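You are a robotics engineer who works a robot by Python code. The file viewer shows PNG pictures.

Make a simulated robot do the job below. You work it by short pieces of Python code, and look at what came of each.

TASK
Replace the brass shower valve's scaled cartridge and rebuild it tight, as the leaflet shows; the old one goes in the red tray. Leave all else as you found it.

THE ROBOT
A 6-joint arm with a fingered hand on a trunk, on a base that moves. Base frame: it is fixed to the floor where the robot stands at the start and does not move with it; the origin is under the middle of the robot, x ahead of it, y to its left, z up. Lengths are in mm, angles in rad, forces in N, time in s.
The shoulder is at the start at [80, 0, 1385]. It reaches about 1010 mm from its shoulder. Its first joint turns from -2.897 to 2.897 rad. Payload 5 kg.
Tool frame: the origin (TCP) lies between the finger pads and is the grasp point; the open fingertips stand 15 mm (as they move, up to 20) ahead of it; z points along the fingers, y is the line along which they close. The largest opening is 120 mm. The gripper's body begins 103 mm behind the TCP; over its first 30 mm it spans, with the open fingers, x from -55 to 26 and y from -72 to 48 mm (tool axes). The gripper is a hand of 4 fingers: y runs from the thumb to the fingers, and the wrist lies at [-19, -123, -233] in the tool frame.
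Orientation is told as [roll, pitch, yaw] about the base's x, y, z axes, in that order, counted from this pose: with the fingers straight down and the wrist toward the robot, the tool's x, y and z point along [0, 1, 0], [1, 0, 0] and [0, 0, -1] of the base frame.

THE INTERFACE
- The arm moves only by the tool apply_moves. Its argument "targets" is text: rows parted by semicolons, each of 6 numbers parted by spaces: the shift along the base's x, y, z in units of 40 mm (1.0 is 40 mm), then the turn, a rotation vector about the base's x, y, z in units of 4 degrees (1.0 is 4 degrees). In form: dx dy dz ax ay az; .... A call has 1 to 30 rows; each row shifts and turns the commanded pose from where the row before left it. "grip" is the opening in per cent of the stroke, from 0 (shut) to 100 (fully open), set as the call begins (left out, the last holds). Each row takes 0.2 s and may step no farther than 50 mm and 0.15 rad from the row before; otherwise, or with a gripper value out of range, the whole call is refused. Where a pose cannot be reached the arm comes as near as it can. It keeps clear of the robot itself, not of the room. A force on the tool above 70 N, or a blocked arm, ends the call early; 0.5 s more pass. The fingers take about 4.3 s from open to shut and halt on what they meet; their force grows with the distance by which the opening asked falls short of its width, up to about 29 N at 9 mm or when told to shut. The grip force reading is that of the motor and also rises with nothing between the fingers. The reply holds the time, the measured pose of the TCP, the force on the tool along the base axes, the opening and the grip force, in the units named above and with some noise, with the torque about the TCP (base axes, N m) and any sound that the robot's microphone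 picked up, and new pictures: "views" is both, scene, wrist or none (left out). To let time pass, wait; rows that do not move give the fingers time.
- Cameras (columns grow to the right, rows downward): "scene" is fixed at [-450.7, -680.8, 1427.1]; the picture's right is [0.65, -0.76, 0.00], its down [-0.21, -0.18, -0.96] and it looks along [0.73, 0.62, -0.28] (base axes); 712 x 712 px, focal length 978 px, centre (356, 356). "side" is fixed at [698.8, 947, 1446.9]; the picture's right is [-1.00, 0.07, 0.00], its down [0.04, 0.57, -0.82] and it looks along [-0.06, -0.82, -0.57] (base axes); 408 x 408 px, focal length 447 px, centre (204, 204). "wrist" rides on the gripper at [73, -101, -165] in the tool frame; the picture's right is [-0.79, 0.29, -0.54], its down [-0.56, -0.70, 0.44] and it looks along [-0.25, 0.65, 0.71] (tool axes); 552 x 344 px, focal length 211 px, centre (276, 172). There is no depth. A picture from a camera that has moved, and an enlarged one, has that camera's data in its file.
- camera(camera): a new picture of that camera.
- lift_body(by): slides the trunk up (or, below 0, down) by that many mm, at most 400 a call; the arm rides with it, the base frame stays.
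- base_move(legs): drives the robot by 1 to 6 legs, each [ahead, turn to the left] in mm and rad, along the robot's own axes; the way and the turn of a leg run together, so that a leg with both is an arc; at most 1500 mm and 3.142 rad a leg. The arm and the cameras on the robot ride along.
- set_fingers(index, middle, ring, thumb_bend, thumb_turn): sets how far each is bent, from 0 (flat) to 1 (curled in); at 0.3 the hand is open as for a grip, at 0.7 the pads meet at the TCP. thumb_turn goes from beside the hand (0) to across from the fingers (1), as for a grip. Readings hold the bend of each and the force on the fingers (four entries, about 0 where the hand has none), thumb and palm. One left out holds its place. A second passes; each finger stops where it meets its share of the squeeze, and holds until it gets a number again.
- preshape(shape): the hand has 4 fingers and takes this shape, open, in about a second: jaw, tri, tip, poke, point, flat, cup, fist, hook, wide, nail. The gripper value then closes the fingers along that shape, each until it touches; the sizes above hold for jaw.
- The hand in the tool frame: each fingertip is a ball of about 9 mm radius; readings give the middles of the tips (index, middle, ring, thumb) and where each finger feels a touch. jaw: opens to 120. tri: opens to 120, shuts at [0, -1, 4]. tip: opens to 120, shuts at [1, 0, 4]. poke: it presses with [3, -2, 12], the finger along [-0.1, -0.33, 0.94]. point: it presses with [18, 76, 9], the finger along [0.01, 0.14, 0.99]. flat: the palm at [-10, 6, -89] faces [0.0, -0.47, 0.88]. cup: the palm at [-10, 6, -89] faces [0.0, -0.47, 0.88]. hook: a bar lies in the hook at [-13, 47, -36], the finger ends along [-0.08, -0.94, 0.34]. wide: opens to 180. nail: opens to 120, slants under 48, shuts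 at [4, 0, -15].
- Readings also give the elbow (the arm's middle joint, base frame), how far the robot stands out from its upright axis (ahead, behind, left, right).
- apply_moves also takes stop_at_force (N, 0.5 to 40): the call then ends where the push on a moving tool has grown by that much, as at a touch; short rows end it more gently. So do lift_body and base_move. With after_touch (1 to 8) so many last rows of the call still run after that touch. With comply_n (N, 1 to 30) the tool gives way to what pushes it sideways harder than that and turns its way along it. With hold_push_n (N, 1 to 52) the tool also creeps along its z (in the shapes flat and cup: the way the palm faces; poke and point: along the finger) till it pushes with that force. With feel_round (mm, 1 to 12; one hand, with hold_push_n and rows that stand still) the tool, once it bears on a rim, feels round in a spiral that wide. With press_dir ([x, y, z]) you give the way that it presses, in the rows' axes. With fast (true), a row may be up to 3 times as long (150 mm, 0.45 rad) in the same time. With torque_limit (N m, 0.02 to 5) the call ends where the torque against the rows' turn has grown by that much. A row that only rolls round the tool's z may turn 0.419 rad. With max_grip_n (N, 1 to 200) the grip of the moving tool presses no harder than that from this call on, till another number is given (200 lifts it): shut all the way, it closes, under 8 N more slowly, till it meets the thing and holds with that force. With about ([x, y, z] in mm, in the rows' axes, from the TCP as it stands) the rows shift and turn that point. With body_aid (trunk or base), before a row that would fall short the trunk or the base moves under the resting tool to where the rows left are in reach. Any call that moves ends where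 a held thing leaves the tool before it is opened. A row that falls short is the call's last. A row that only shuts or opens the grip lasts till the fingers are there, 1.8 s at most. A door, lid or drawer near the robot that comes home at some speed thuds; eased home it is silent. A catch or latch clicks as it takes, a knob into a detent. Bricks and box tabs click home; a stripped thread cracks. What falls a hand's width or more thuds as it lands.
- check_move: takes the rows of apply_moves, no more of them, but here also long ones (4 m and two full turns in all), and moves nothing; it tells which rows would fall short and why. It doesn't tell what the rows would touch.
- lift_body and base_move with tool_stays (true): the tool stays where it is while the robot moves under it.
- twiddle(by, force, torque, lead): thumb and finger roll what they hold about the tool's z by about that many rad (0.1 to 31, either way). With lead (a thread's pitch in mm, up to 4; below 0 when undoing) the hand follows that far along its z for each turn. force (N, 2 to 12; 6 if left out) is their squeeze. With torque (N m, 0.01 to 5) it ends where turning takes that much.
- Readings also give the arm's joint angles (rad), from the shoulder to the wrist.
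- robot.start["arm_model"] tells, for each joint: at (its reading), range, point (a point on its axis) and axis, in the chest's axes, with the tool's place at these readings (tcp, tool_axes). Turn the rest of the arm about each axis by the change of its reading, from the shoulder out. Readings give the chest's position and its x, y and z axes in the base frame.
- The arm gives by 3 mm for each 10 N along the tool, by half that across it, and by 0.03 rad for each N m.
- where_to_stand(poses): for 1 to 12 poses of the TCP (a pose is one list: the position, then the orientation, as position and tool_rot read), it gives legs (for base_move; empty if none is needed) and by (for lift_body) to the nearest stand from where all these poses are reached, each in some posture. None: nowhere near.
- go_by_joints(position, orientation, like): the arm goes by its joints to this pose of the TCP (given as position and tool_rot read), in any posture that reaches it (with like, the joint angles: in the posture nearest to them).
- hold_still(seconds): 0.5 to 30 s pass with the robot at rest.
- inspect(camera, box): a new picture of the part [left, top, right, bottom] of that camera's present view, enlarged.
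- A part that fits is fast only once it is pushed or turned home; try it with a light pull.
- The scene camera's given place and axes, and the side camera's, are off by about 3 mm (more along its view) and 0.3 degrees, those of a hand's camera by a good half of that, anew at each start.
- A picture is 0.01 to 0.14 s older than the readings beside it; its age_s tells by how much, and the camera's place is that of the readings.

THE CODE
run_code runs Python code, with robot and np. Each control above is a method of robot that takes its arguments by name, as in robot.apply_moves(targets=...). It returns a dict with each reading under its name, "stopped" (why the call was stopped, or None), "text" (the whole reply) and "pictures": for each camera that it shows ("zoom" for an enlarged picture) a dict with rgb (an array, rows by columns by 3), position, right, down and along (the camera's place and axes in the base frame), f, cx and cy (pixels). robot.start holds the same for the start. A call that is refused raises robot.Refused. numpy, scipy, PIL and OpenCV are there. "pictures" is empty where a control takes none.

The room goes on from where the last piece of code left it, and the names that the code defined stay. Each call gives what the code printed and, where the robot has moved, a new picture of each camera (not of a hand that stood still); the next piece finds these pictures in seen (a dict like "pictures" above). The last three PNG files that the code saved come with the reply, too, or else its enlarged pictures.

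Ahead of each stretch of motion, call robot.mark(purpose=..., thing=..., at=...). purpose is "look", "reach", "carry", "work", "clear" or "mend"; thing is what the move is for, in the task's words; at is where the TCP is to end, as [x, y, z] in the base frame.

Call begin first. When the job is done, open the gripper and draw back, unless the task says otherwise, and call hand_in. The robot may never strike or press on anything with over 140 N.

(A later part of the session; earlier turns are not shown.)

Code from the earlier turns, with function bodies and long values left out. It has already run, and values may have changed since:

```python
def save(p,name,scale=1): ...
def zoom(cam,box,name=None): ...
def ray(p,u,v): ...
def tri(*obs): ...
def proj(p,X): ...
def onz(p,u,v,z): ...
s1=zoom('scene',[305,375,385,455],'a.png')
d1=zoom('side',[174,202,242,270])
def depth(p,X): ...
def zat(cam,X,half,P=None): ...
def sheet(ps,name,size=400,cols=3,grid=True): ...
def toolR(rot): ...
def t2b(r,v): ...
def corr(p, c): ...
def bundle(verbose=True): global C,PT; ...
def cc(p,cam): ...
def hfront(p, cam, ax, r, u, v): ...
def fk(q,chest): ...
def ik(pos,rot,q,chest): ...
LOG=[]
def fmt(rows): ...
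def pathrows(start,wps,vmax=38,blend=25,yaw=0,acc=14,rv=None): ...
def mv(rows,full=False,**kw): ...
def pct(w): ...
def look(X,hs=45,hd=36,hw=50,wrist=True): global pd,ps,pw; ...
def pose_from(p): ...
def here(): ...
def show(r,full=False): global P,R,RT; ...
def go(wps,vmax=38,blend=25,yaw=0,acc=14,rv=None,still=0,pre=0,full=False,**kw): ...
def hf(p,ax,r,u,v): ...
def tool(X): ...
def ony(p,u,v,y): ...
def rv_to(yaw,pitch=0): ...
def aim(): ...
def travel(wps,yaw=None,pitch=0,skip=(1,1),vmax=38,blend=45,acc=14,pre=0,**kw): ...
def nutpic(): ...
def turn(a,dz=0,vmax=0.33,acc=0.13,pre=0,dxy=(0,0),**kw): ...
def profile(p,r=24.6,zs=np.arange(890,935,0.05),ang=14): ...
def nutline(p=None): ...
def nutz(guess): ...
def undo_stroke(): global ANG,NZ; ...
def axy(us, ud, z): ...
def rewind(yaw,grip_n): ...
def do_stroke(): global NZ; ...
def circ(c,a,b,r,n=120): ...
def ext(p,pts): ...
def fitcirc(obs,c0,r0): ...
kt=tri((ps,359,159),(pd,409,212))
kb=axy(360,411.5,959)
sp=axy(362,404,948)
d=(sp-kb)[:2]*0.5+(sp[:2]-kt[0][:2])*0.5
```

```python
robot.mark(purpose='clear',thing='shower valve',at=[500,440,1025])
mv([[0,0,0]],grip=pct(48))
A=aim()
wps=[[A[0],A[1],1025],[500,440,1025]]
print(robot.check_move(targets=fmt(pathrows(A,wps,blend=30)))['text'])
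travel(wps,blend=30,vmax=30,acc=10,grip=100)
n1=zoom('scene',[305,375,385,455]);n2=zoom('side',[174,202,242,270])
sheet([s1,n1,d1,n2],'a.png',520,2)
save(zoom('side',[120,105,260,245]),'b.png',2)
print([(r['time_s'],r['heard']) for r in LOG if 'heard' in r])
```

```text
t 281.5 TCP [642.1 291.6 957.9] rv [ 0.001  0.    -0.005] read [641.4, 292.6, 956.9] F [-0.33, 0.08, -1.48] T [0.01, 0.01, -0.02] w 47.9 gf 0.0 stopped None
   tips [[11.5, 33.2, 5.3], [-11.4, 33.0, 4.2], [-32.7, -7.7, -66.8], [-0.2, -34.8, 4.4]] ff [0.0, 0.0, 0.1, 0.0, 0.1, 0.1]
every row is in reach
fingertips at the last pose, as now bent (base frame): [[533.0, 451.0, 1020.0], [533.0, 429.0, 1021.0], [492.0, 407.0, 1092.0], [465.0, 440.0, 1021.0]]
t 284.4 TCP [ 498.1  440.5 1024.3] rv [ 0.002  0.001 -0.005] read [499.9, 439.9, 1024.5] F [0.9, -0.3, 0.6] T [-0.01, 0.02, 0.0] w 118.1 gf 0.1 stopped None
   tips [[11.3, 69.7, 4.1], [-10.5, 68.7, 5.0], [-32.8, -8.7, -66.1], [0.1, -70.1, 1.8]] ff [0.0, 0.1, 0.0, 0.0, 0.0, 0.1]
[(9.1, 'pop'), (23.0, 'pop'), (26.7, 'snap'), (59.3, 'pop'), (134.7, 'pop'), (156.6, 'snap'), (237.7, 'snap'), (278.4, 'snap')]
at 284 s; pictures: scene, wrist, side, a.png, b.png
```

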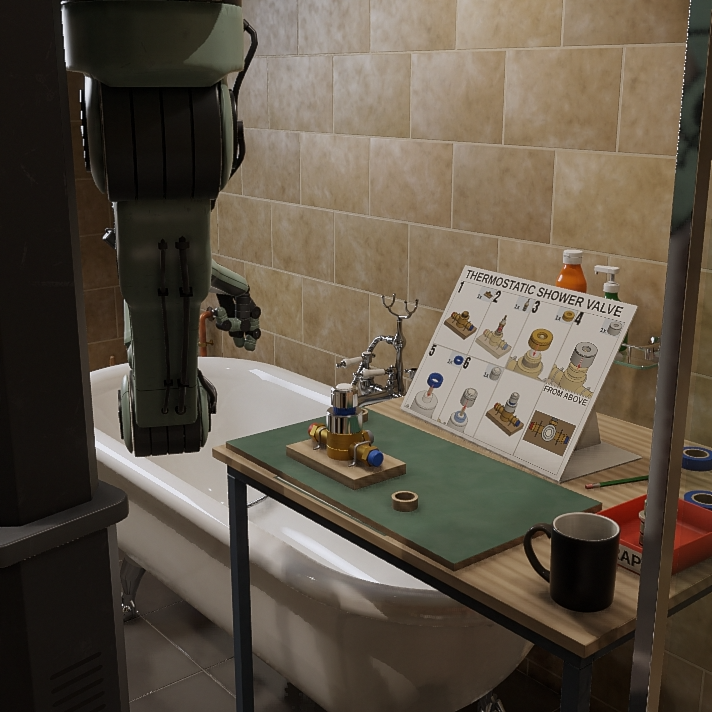

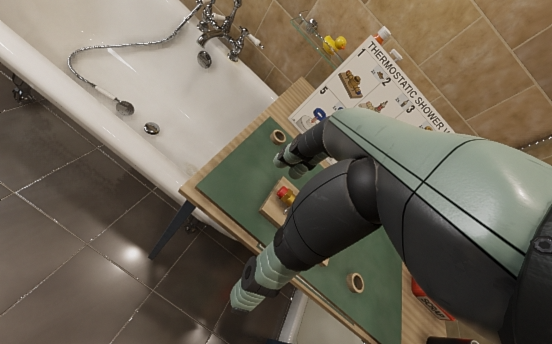

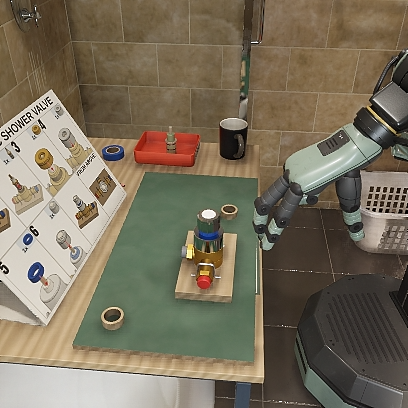

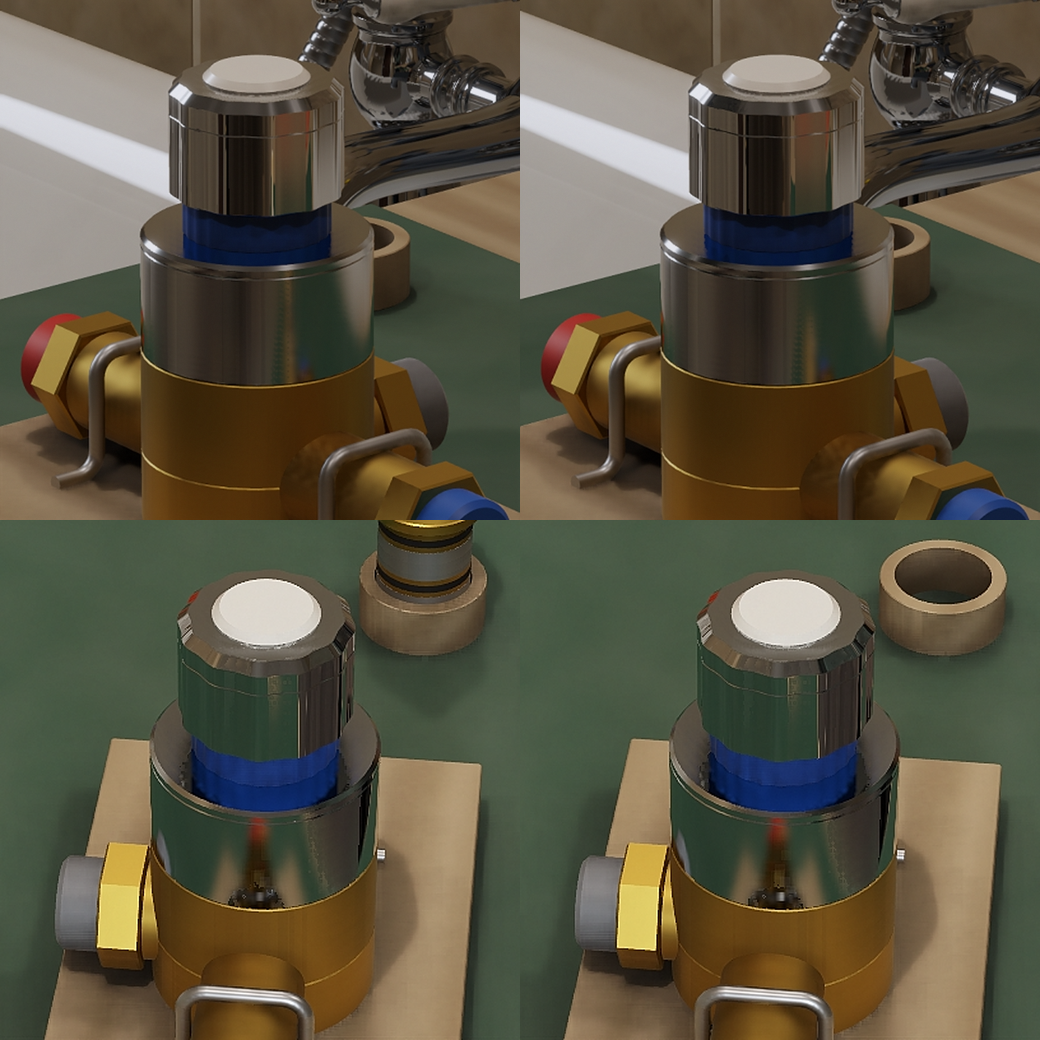

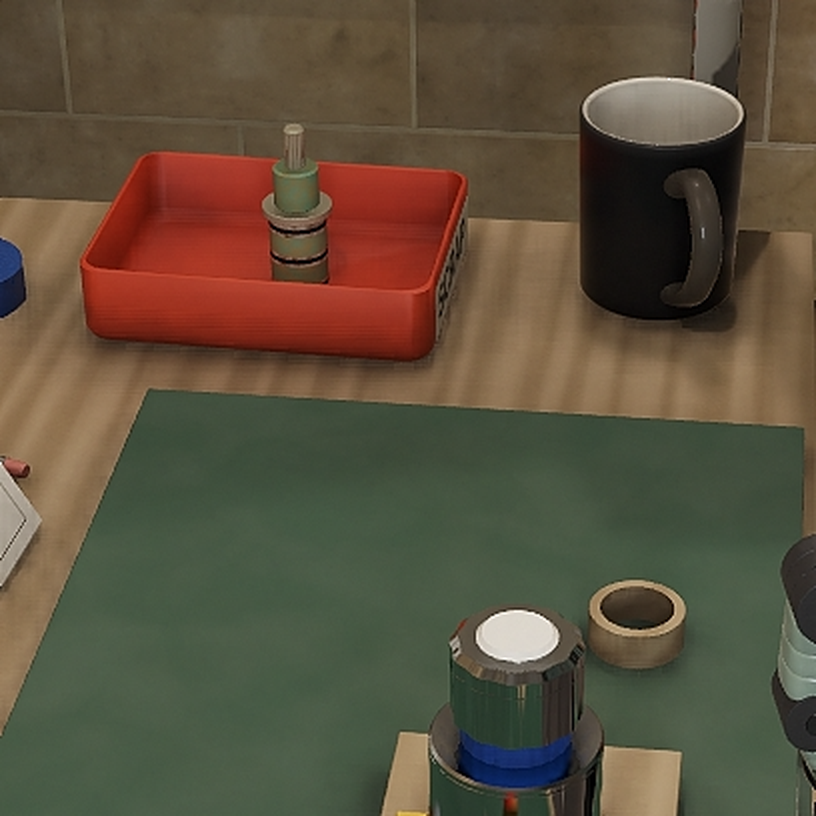

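Request:
hand_in()

```text
Handed in.
```

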